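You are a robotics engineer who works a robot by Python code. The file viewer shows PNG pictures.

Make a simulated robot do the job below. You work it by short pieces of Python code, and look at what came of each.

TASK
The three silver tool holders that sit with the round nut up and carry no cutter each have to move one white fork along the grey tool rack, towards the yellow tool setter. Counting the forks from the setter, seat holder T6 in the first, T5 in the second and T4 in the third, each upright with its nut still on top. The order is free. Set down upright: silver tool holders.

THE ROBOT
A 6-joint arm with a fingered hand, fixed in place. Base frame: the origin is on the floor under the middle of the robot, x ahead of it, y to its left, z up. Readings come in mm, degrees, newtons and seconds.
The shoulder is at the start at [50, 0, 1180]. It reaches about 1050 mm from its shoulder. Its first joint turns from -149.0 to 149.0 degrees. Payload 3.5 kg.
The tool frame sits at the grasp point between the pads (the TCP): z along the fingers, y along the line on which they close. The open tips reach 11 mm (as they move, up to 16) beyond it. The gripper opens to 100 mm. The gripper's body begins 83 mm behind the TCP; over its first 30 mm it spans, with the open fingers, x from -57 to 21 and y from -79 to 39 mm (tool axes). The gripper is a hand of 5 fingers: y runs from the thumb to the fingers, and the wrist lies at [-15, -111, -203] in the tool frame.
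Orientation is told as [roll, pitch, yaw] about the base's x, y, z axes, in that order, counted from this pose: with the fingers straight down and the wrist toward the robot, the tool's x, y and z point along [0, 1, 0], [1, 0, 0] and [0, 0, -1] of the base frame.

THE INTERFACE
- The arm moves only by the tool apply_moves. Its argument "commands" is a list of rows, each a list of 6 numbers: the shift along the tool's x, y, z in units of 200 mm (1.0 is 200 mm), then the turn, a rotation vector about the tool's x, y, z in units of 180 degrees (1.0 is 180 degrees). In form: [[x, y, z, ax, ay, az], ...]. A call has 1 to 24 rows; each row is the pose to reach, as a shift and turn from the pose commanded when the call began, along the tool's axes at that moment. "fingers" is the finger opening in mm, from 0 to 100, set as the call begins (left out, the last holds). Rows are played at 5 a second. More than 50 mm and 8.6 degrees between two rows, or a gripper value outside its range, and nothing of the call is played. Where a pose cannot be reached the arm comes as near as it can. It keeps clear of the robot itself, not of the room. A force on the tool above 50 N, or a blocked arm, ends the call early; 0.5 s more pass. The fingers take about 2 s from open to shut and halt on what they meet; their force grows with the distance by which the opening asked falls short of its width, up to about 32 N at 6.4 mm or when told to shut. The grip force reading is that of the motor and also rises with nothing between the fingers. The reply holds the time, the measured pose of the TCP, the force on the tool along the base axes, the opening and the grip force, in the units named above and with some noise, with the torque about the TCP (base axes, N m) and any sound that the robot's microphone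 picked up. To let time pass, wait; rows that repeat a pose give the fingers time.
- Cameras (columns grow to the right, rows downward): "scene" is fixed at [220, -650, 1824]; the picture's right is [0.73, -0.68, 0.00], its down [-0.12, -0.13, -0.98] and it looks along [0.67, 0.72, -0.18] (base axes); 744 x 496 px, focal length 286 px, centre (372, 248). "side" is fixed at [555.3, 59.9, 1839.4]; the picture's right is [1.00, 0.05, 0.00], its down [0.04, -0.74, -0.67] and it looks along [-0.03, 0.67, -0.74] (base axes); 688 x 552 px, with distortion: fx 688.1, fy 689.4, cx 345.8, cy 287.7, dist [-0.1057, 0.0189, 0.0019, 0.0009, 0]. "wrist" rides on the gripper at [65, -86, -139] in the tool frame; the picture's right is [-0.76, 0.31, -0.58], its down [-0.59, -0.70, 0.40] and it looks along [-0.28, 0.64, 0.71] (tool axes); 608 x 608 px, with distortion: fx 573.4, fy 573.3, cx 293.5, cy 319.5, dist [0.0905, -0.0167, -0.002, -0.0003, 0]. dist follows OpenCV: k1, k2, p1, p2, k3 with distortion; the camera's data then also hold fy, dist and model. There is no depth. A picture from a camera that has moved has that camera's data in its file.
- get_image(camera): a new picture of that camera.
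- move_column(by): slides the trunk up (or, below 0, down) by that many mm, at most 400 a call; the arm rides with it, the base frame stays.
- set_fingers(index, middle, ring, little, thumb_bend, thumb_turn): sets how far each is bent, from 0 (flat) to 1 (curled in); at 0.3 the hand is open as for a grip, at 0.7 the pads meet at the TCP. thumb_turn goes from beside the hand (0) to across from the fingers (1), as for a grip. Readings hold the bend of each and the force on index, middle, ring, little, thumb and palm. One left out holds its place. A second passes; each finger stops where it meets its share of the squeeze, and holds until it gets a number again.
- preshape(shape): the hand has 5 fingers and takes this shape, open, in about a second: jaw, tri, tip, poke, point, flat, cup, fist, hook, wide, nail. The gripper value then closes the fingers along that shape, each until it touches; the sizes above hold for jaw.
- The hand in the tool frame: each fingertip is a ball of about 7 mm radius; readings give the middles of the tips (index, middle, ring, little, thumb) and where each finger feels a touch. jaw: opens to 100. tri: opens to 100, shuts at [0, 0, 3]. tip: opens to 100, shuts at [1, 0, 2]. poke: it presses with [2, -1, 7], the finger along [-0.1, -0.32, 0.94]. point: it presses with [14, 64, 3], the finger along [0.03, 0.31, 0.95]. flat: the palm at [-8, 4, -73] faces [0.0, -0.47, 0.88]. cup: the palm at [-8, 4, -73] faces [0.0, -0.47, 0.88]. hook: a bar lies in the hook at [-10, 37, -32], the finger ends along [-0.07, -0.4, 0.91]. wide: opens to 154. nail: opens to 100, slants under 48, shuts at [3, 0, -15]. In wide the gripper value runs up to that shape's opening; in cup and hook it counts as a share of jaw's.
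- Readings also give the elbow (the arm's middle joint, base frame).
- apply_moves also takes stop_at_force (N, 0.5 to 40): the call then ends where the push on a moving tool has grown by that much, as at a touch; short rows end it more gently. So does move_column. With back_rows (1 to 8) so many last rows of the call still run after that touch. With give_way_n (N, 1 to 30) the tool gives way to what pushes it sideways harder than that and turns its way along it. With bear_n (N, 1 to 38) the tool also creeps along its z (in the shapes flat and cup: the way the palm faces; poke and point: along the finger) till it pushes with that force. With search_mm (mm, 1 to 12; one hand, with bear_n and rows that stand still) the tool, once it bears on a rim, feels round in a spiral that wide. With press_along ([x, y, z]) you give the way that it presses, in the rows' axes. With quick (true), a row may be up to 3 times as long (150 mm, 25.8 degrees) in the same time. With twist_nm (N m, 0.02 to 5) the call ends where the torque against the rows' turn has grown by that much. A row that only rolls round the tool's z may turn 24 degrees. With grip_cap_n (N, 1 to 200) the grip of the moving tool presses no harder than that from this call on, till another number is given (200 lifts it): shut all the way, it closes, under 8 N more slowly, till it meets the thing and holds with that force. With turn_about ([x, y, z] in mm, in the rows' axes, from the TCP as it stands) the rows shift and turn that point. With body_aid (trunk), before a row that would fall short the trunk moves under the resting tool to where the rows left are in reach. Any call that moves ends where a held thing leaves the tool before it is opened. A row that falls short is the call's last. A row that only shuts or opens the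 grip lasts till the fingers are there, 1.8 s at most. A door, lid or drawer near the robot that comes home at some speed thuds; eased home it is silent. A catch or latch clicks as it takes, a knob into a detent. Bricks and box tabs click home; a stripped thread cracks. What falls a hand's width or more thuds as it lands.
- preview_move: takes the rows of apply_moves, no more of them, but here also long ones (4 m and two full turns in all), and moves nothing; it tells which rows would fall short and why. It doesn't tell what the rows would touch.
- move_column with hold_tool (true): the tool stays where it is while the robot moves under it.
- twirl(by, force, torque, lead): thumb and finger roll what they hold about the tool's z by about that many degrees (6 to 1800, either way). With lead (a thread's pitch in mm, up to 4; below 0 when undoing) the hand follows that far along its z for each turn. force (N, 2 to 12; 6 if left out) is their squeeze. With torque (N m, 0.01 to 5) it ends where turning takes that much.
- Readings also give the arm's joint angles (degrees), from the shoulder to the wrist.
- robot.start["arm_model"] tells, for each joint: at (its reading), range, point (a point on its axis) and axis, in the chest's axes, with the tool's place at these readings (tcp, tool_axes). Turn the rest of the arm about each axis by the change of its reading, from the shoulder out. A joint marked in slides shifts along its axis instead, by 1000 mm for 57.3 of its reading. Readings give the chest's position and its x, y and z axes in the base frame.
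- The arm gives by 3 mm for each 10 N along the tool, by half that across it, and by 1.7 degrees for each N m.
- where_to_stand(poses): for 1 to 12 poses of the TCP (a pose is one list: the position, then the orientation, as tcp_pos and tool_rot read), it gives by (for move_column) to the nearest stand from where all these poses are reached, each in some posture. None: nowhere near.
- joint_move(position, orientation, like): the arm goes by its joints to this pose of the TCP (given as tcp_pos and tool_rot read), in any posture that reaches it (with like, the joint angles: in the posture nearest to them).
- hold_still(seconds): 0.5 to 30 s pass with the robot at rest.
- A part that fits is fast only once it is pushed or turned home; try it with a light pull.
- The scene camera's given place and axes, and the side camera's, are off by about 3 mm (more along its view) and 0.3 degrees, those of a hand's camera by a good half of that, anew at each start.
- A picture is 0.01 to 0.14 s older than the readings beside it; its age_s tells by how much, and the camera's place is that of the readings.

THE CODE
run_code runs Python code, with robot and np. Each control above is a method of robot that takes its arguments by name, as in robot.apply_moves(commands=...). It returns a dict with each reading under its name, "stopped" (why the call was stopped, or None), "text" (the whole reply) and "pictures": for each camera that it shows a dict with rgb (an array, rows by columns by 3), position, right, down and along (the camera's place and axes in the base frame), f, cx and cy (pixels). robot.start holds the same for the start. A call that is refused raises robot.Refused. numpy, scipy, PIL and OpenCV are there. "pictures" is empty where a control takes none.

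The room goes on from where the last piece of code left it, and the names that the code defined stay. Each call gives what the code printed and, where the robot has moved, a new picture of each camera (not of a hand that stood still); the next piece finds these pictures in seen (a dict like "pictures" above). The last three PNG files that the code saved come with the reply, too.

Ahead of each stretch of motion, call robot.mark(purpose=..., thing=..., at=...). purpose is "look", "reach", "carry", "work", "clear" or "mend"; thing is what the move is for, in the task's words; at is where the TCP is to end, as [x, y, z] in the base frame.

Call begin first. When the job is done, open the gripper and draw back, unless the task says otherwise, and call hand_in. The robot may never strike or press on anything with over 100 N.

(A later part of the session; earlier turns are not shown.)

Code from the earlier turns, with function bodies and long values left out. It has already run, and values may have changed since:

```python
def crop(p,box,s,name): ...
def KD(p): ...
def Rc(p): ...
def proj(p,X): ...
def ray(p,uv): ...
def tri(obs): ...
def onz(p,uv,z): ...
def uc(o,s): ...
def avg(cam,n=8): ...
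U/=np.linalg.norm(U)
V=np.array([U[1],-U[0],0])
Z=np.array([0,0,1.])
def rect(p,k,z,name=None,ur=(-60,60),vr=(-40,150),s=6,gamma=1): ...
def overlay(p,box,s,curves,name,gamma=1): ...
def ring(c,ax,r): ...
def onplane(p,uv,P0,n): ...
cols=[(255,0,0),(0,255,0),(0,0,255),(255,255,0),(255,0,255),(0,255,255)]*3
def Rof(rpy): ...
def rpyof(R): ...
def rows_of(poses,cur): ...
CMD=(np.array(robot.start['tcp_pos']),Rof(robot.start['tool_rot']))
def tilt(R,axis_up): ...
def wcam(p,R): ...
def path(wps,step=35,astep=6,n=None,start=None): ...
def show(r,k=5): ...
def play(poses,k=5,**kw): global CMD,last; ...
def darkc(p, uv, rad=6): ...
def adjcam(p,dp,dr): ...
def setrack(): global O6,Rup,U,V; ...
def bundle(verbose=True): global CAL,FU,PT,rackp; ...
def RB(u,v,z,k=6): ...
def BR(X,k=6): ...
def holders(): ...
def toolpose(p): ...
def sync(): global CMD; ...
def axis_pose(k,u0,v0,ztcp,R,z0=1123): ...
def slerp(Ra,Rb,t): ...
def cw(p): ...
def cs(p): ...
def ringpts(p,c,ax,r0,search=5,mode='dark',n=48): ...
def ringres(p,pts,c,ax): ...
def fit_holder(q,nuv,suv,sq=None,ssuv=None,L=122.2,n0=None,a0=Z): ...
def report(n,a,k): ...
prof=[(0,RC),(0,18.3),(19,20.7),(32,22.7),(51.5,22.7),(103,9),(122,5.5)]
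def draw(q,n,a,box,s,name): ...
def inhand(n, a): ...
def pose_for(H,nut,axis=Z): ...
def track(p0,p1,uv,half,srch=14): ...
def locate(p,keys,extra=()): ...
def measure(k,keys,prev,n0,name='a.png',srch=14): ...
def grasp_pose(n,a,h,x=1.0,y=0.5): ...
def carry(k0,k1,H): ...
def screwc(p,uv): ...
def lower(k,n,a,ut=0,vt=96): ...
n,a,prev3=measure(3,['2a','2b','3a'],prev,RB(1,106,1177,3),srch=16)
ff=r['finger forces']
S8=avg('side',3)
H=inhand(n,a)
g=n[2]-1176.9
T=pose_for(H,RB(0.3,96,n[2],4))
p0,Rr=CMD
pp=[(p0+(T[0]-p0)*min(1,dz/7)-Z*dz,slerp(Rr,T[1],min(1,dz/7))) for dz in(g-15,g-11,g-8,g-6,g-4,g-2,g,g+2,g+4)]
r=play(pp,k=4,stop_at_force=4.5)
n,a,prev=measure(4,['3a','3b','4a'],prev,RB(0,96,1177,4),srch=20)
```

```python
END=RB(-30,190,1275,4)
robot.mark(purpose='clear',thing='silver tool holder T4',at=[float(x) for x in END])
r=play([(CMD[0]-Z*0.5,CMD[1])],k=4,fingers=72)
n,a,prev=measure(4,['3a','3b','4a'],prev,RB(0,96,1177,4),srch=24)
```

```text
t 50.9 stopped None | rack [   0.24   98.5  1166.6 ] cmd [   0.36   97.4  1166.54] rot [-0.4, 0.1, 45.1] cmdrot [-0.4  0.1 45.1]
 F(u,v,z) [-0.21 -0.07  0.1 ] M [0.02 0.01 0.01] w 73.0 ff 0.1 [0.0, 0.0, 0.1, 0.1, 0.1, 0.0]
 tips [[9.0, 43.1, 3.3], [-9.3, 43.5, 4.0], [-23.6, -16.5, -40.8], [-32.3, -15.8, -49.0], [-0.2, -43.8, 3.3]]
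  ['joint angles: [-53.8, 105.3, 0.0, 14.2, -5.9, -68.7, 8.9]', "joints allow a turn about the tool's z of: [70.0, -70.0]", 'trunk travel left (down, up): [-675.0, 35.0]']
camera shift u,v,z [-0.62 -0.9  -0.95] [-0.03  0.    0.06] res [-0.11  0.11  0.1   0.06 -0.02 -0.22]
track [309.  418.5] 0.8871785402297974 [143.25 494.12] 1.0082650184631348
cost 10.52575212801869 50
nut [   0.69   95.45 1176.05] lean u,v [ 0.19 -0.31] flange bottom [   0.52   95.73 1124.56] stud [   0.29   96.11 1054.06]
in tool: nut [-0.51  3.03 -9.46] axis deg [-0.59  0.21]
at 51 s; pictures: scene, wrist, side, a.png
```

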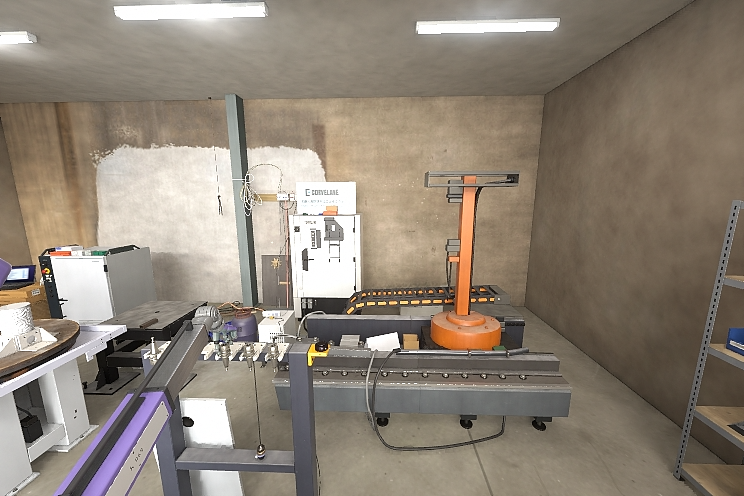

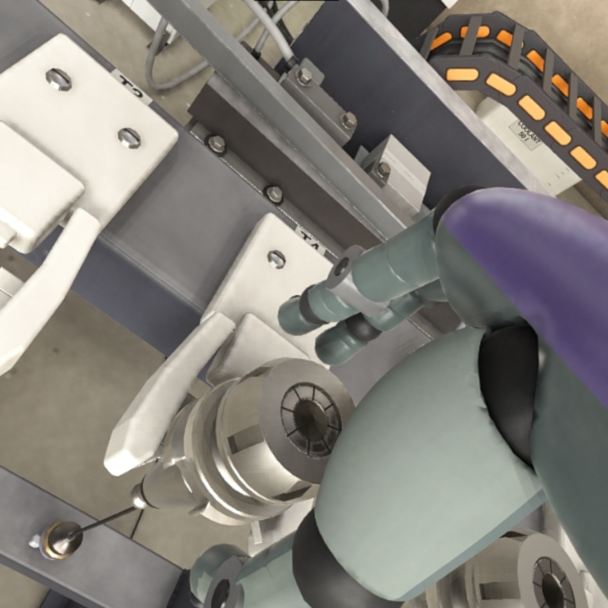

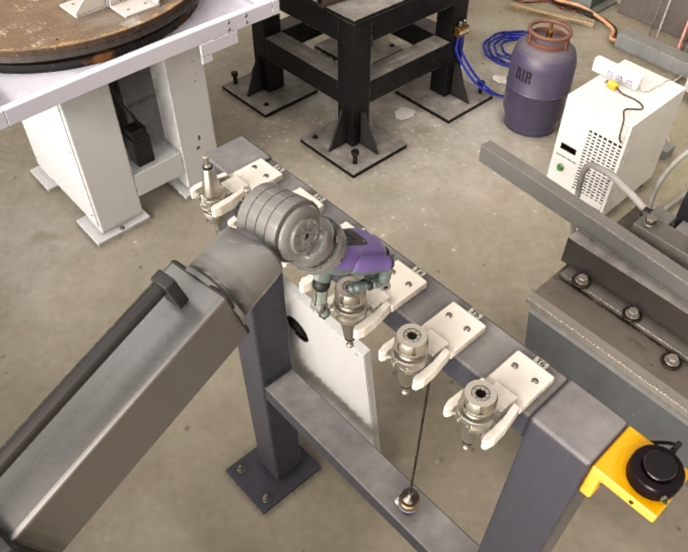

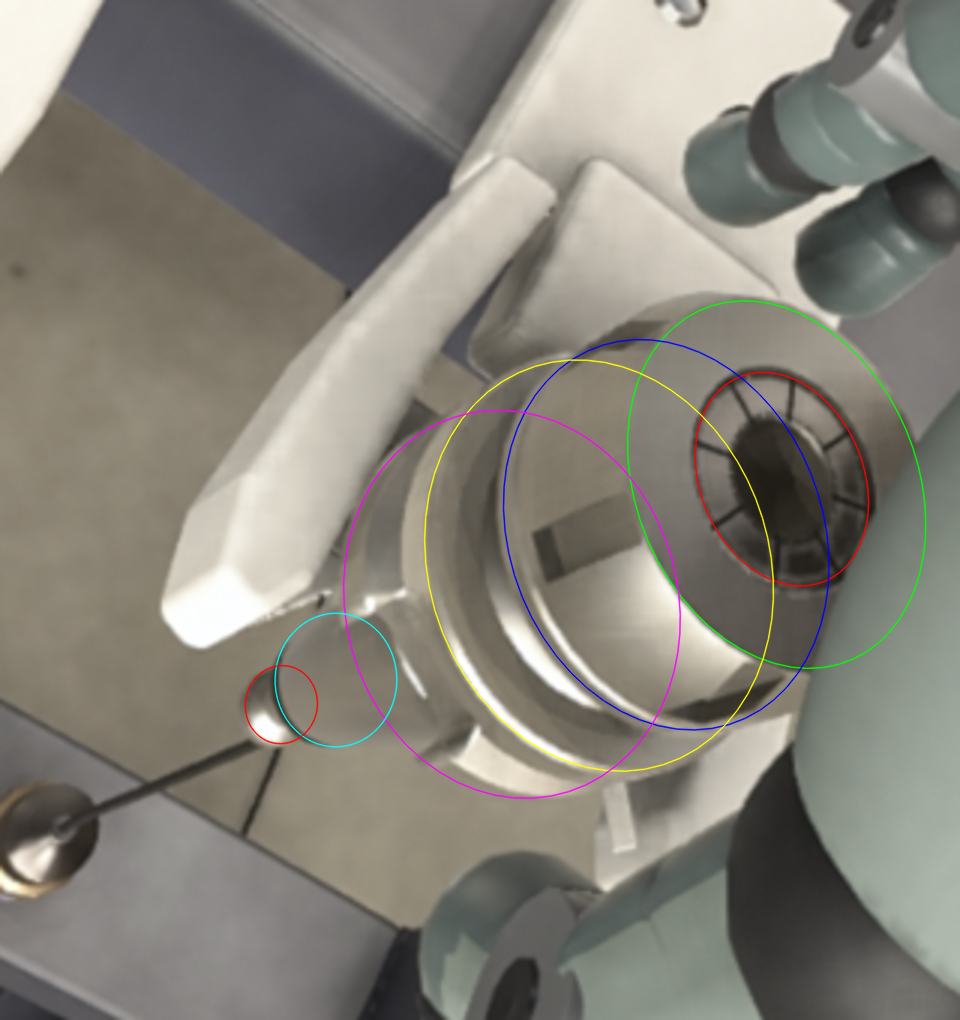

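```python
r=play(path([(CMD[0]+Z*48,CMD[1]),(END,CMD[1])],step=32),k=4,fingers=100)
S9=avg('side',5);W9=avg('wrist',3);C9=avg('scene',6)
cur=[]
for k in(4,5,6):
    for (h,rr),c in list(zip(prof,cols))[1::4]+[((122,5.5),(255,0,0))]: cur.append((ring(RB(0,95.5,1177-h,k),Z,rr),c))
overlay(cs(S9),(300,250,570,470),5,cur,'a.png');crop(C9,(130,310,350,400),6,'b.png');crop(W9,(0,100,400,560),3,'c.png')
```

```text
t 53.1 stopped None | rack [ -30.61  191.08 1274.8 ] cmd [ -30.  190. 1275.] rot [-0.5, 0.0, 45.1] cmdrot [-0.4  0.1 45.1]
 F(u,v,z) [0.07 0.21 0.2 ] M [ 0.01  0.02 -0.01] w 99.9 ff 0.0 [0.0, 0.0, 0.0, 0.0, 0.0, 0.0]
 tips [[9.2, 55.4, -0.1], [-8.8, 57.7, 4.5], [-24.5, -17.1, -39.9], [-32.3, -15.8, -49.0], [-1.1, -57.7, 2.9]]
  ['joint angles: [-57.8, 115.9, 0.0, 11.8, -8.1, -79.7, 11.5]', "joints allow a turn about the tool's z of: [80.0, -60.0]", 'trunk travel left (down, up): [-675.0, 35.0]']
at 53 s; pictures: scene, wrist, side, a.png, b.png, c.png
```

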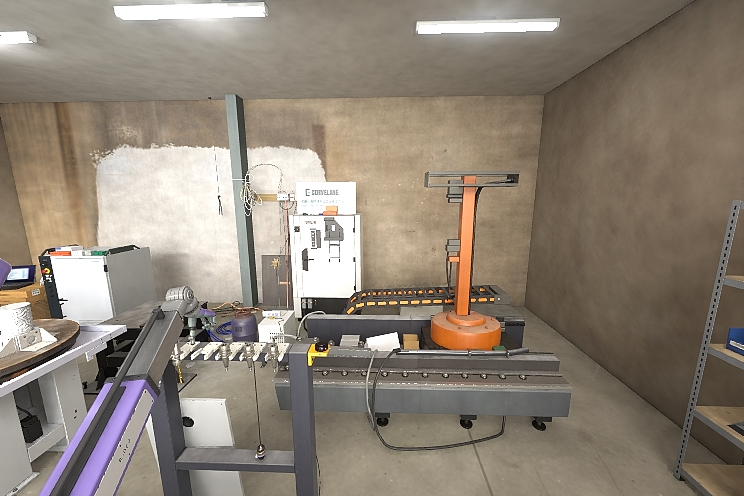

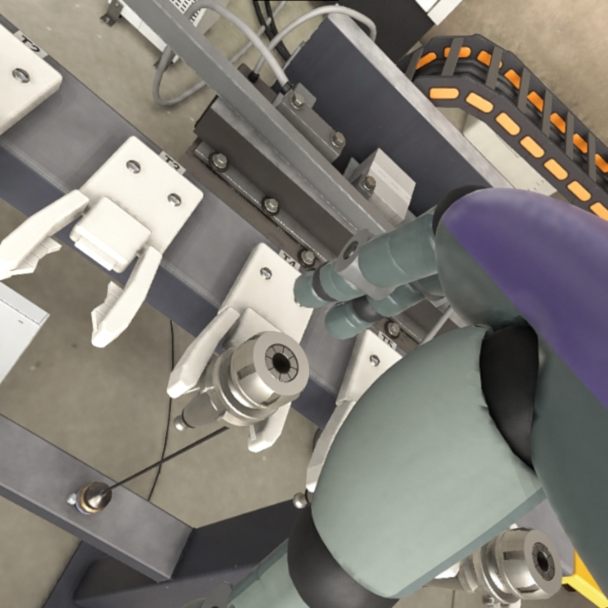

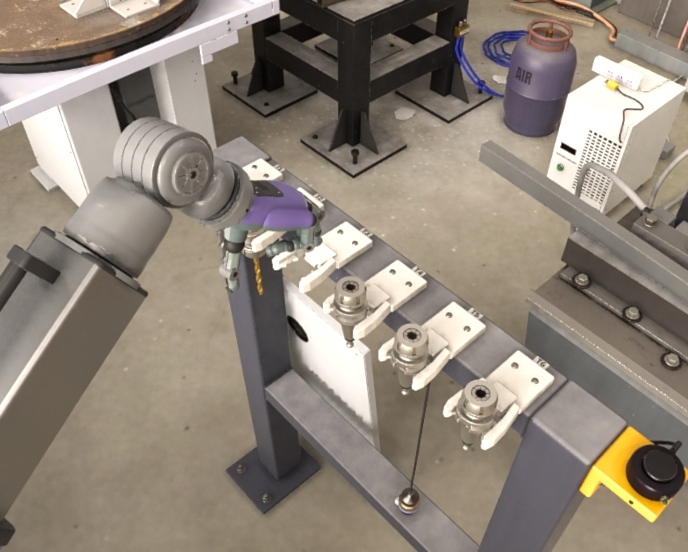

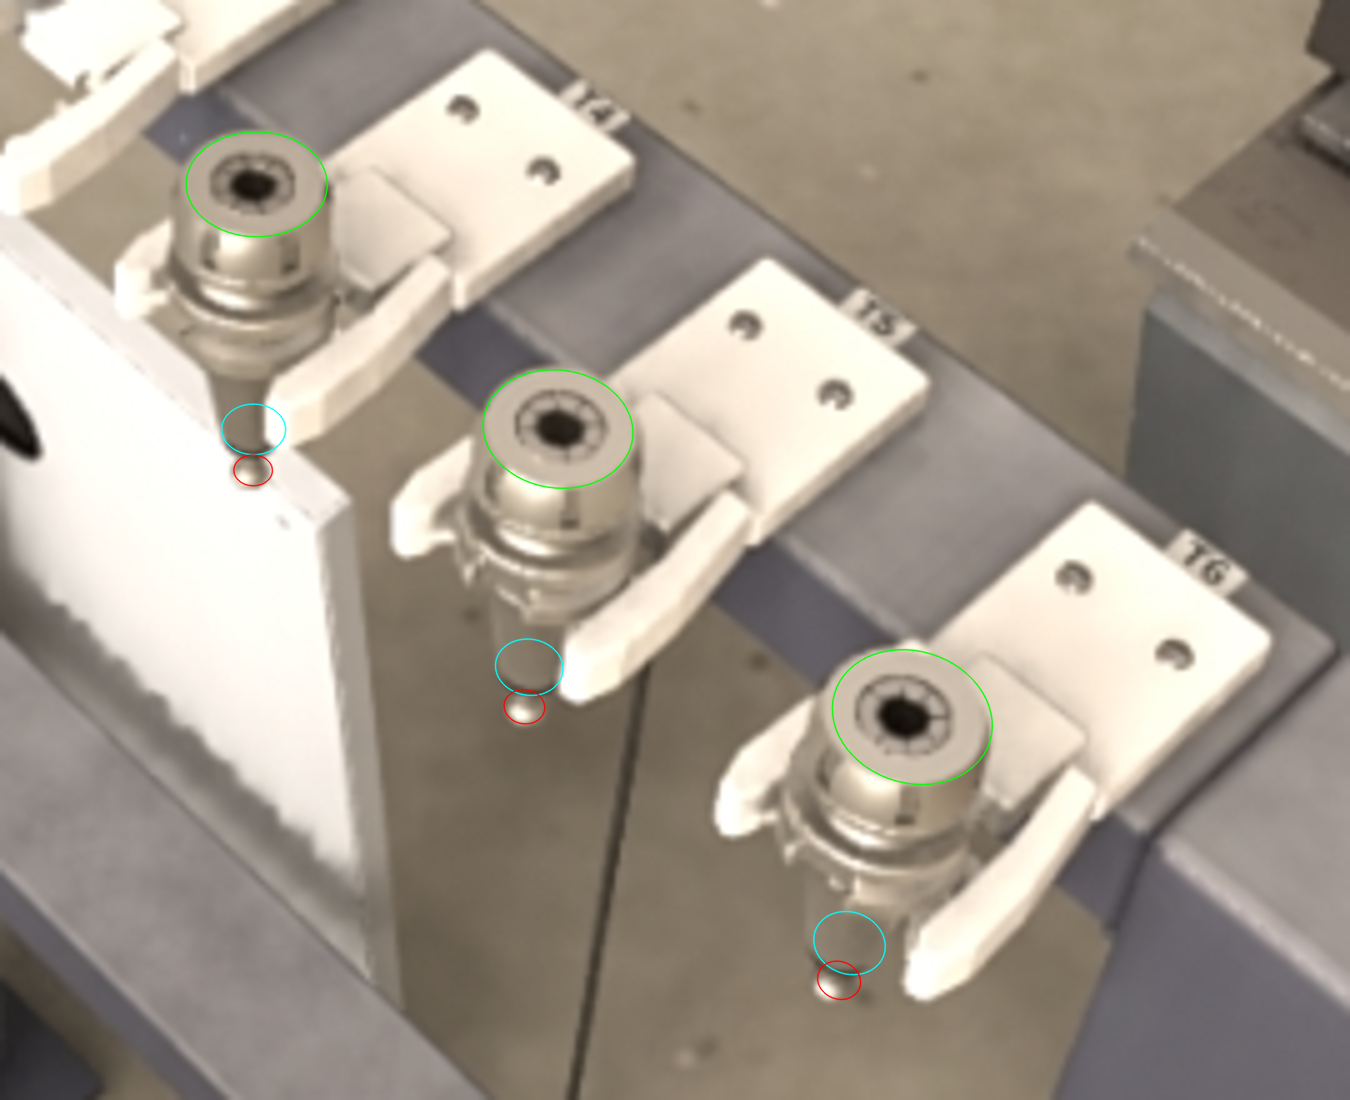

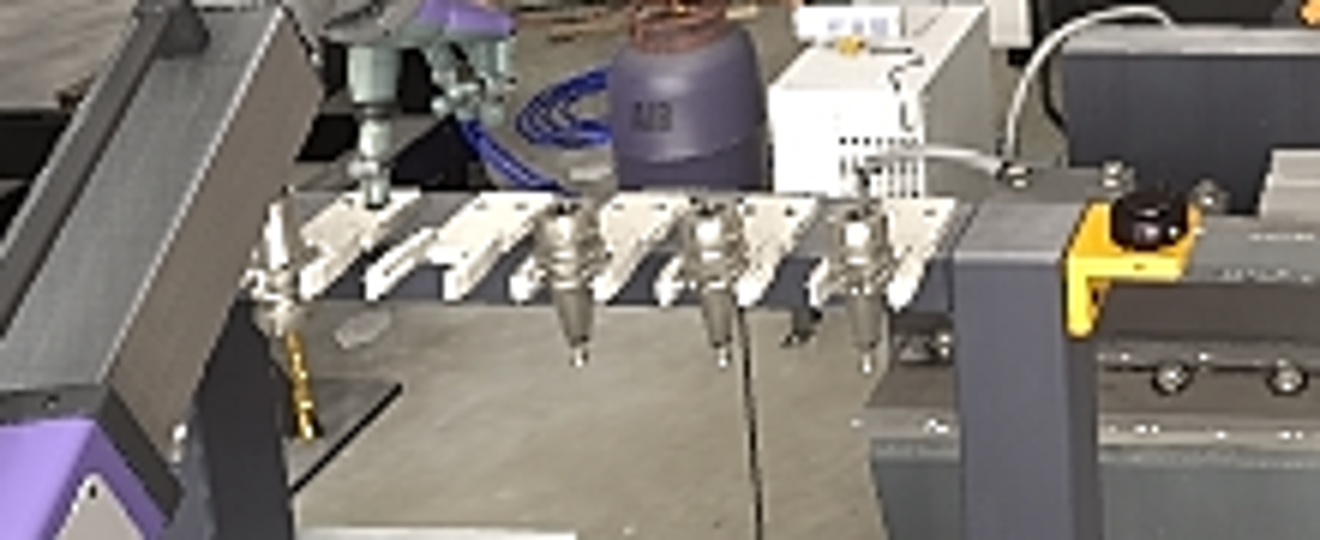

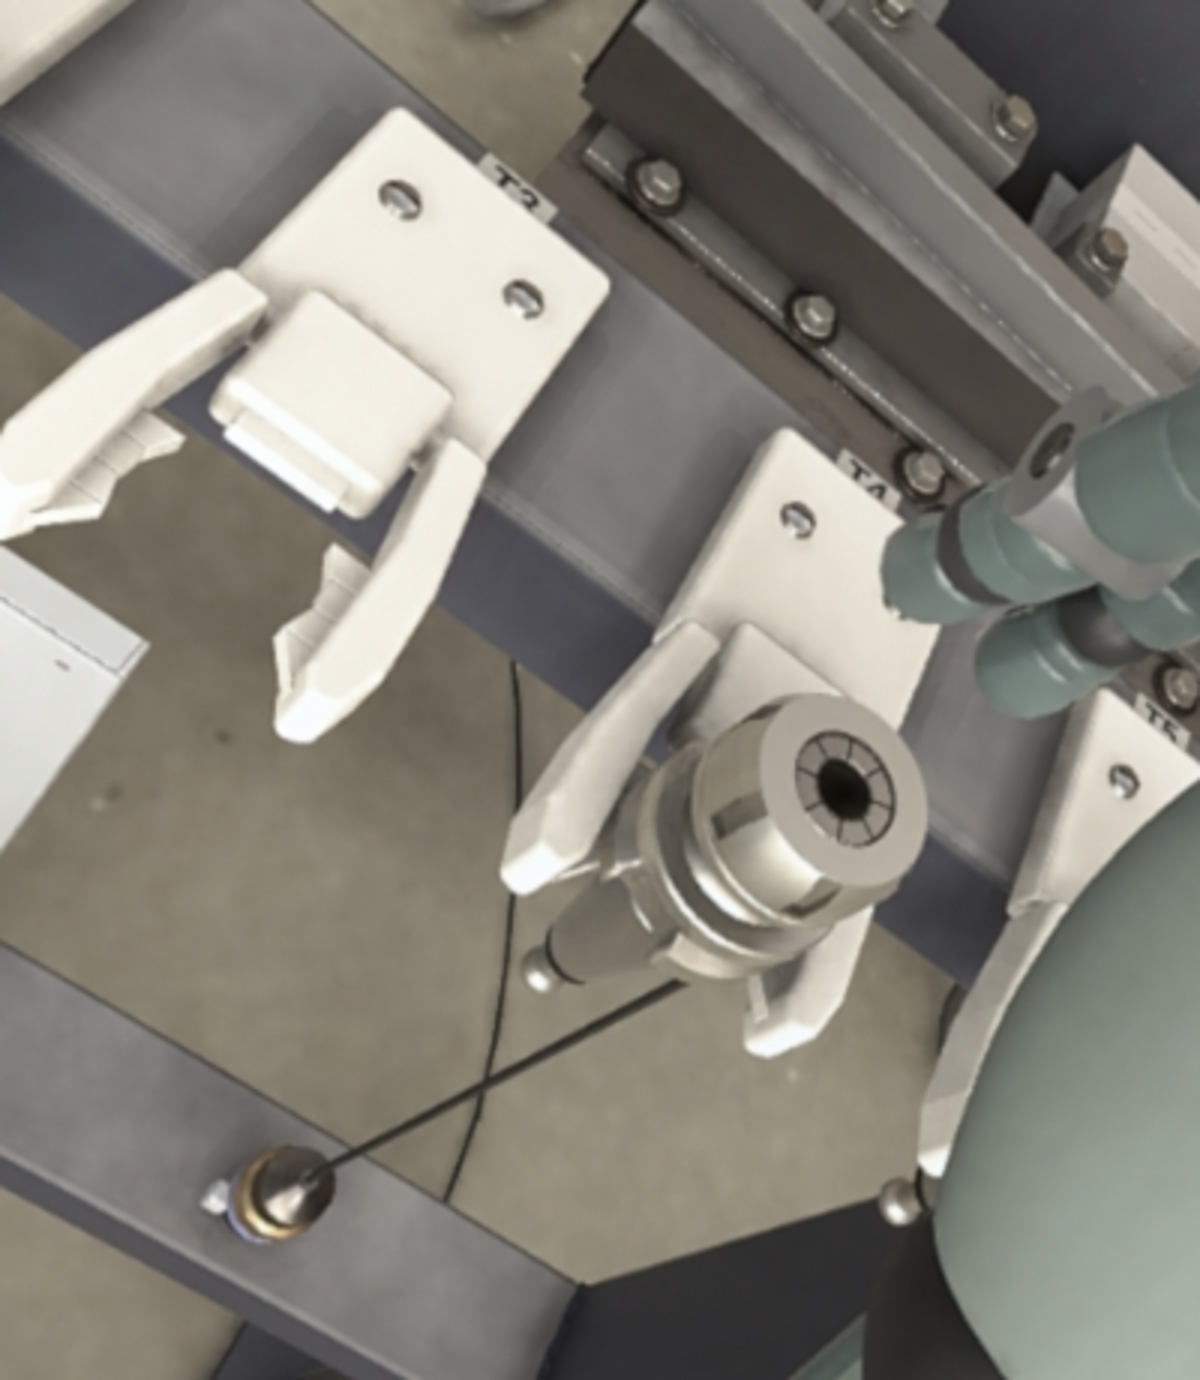

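Request:
hand_in()

```text
Handed in.
```

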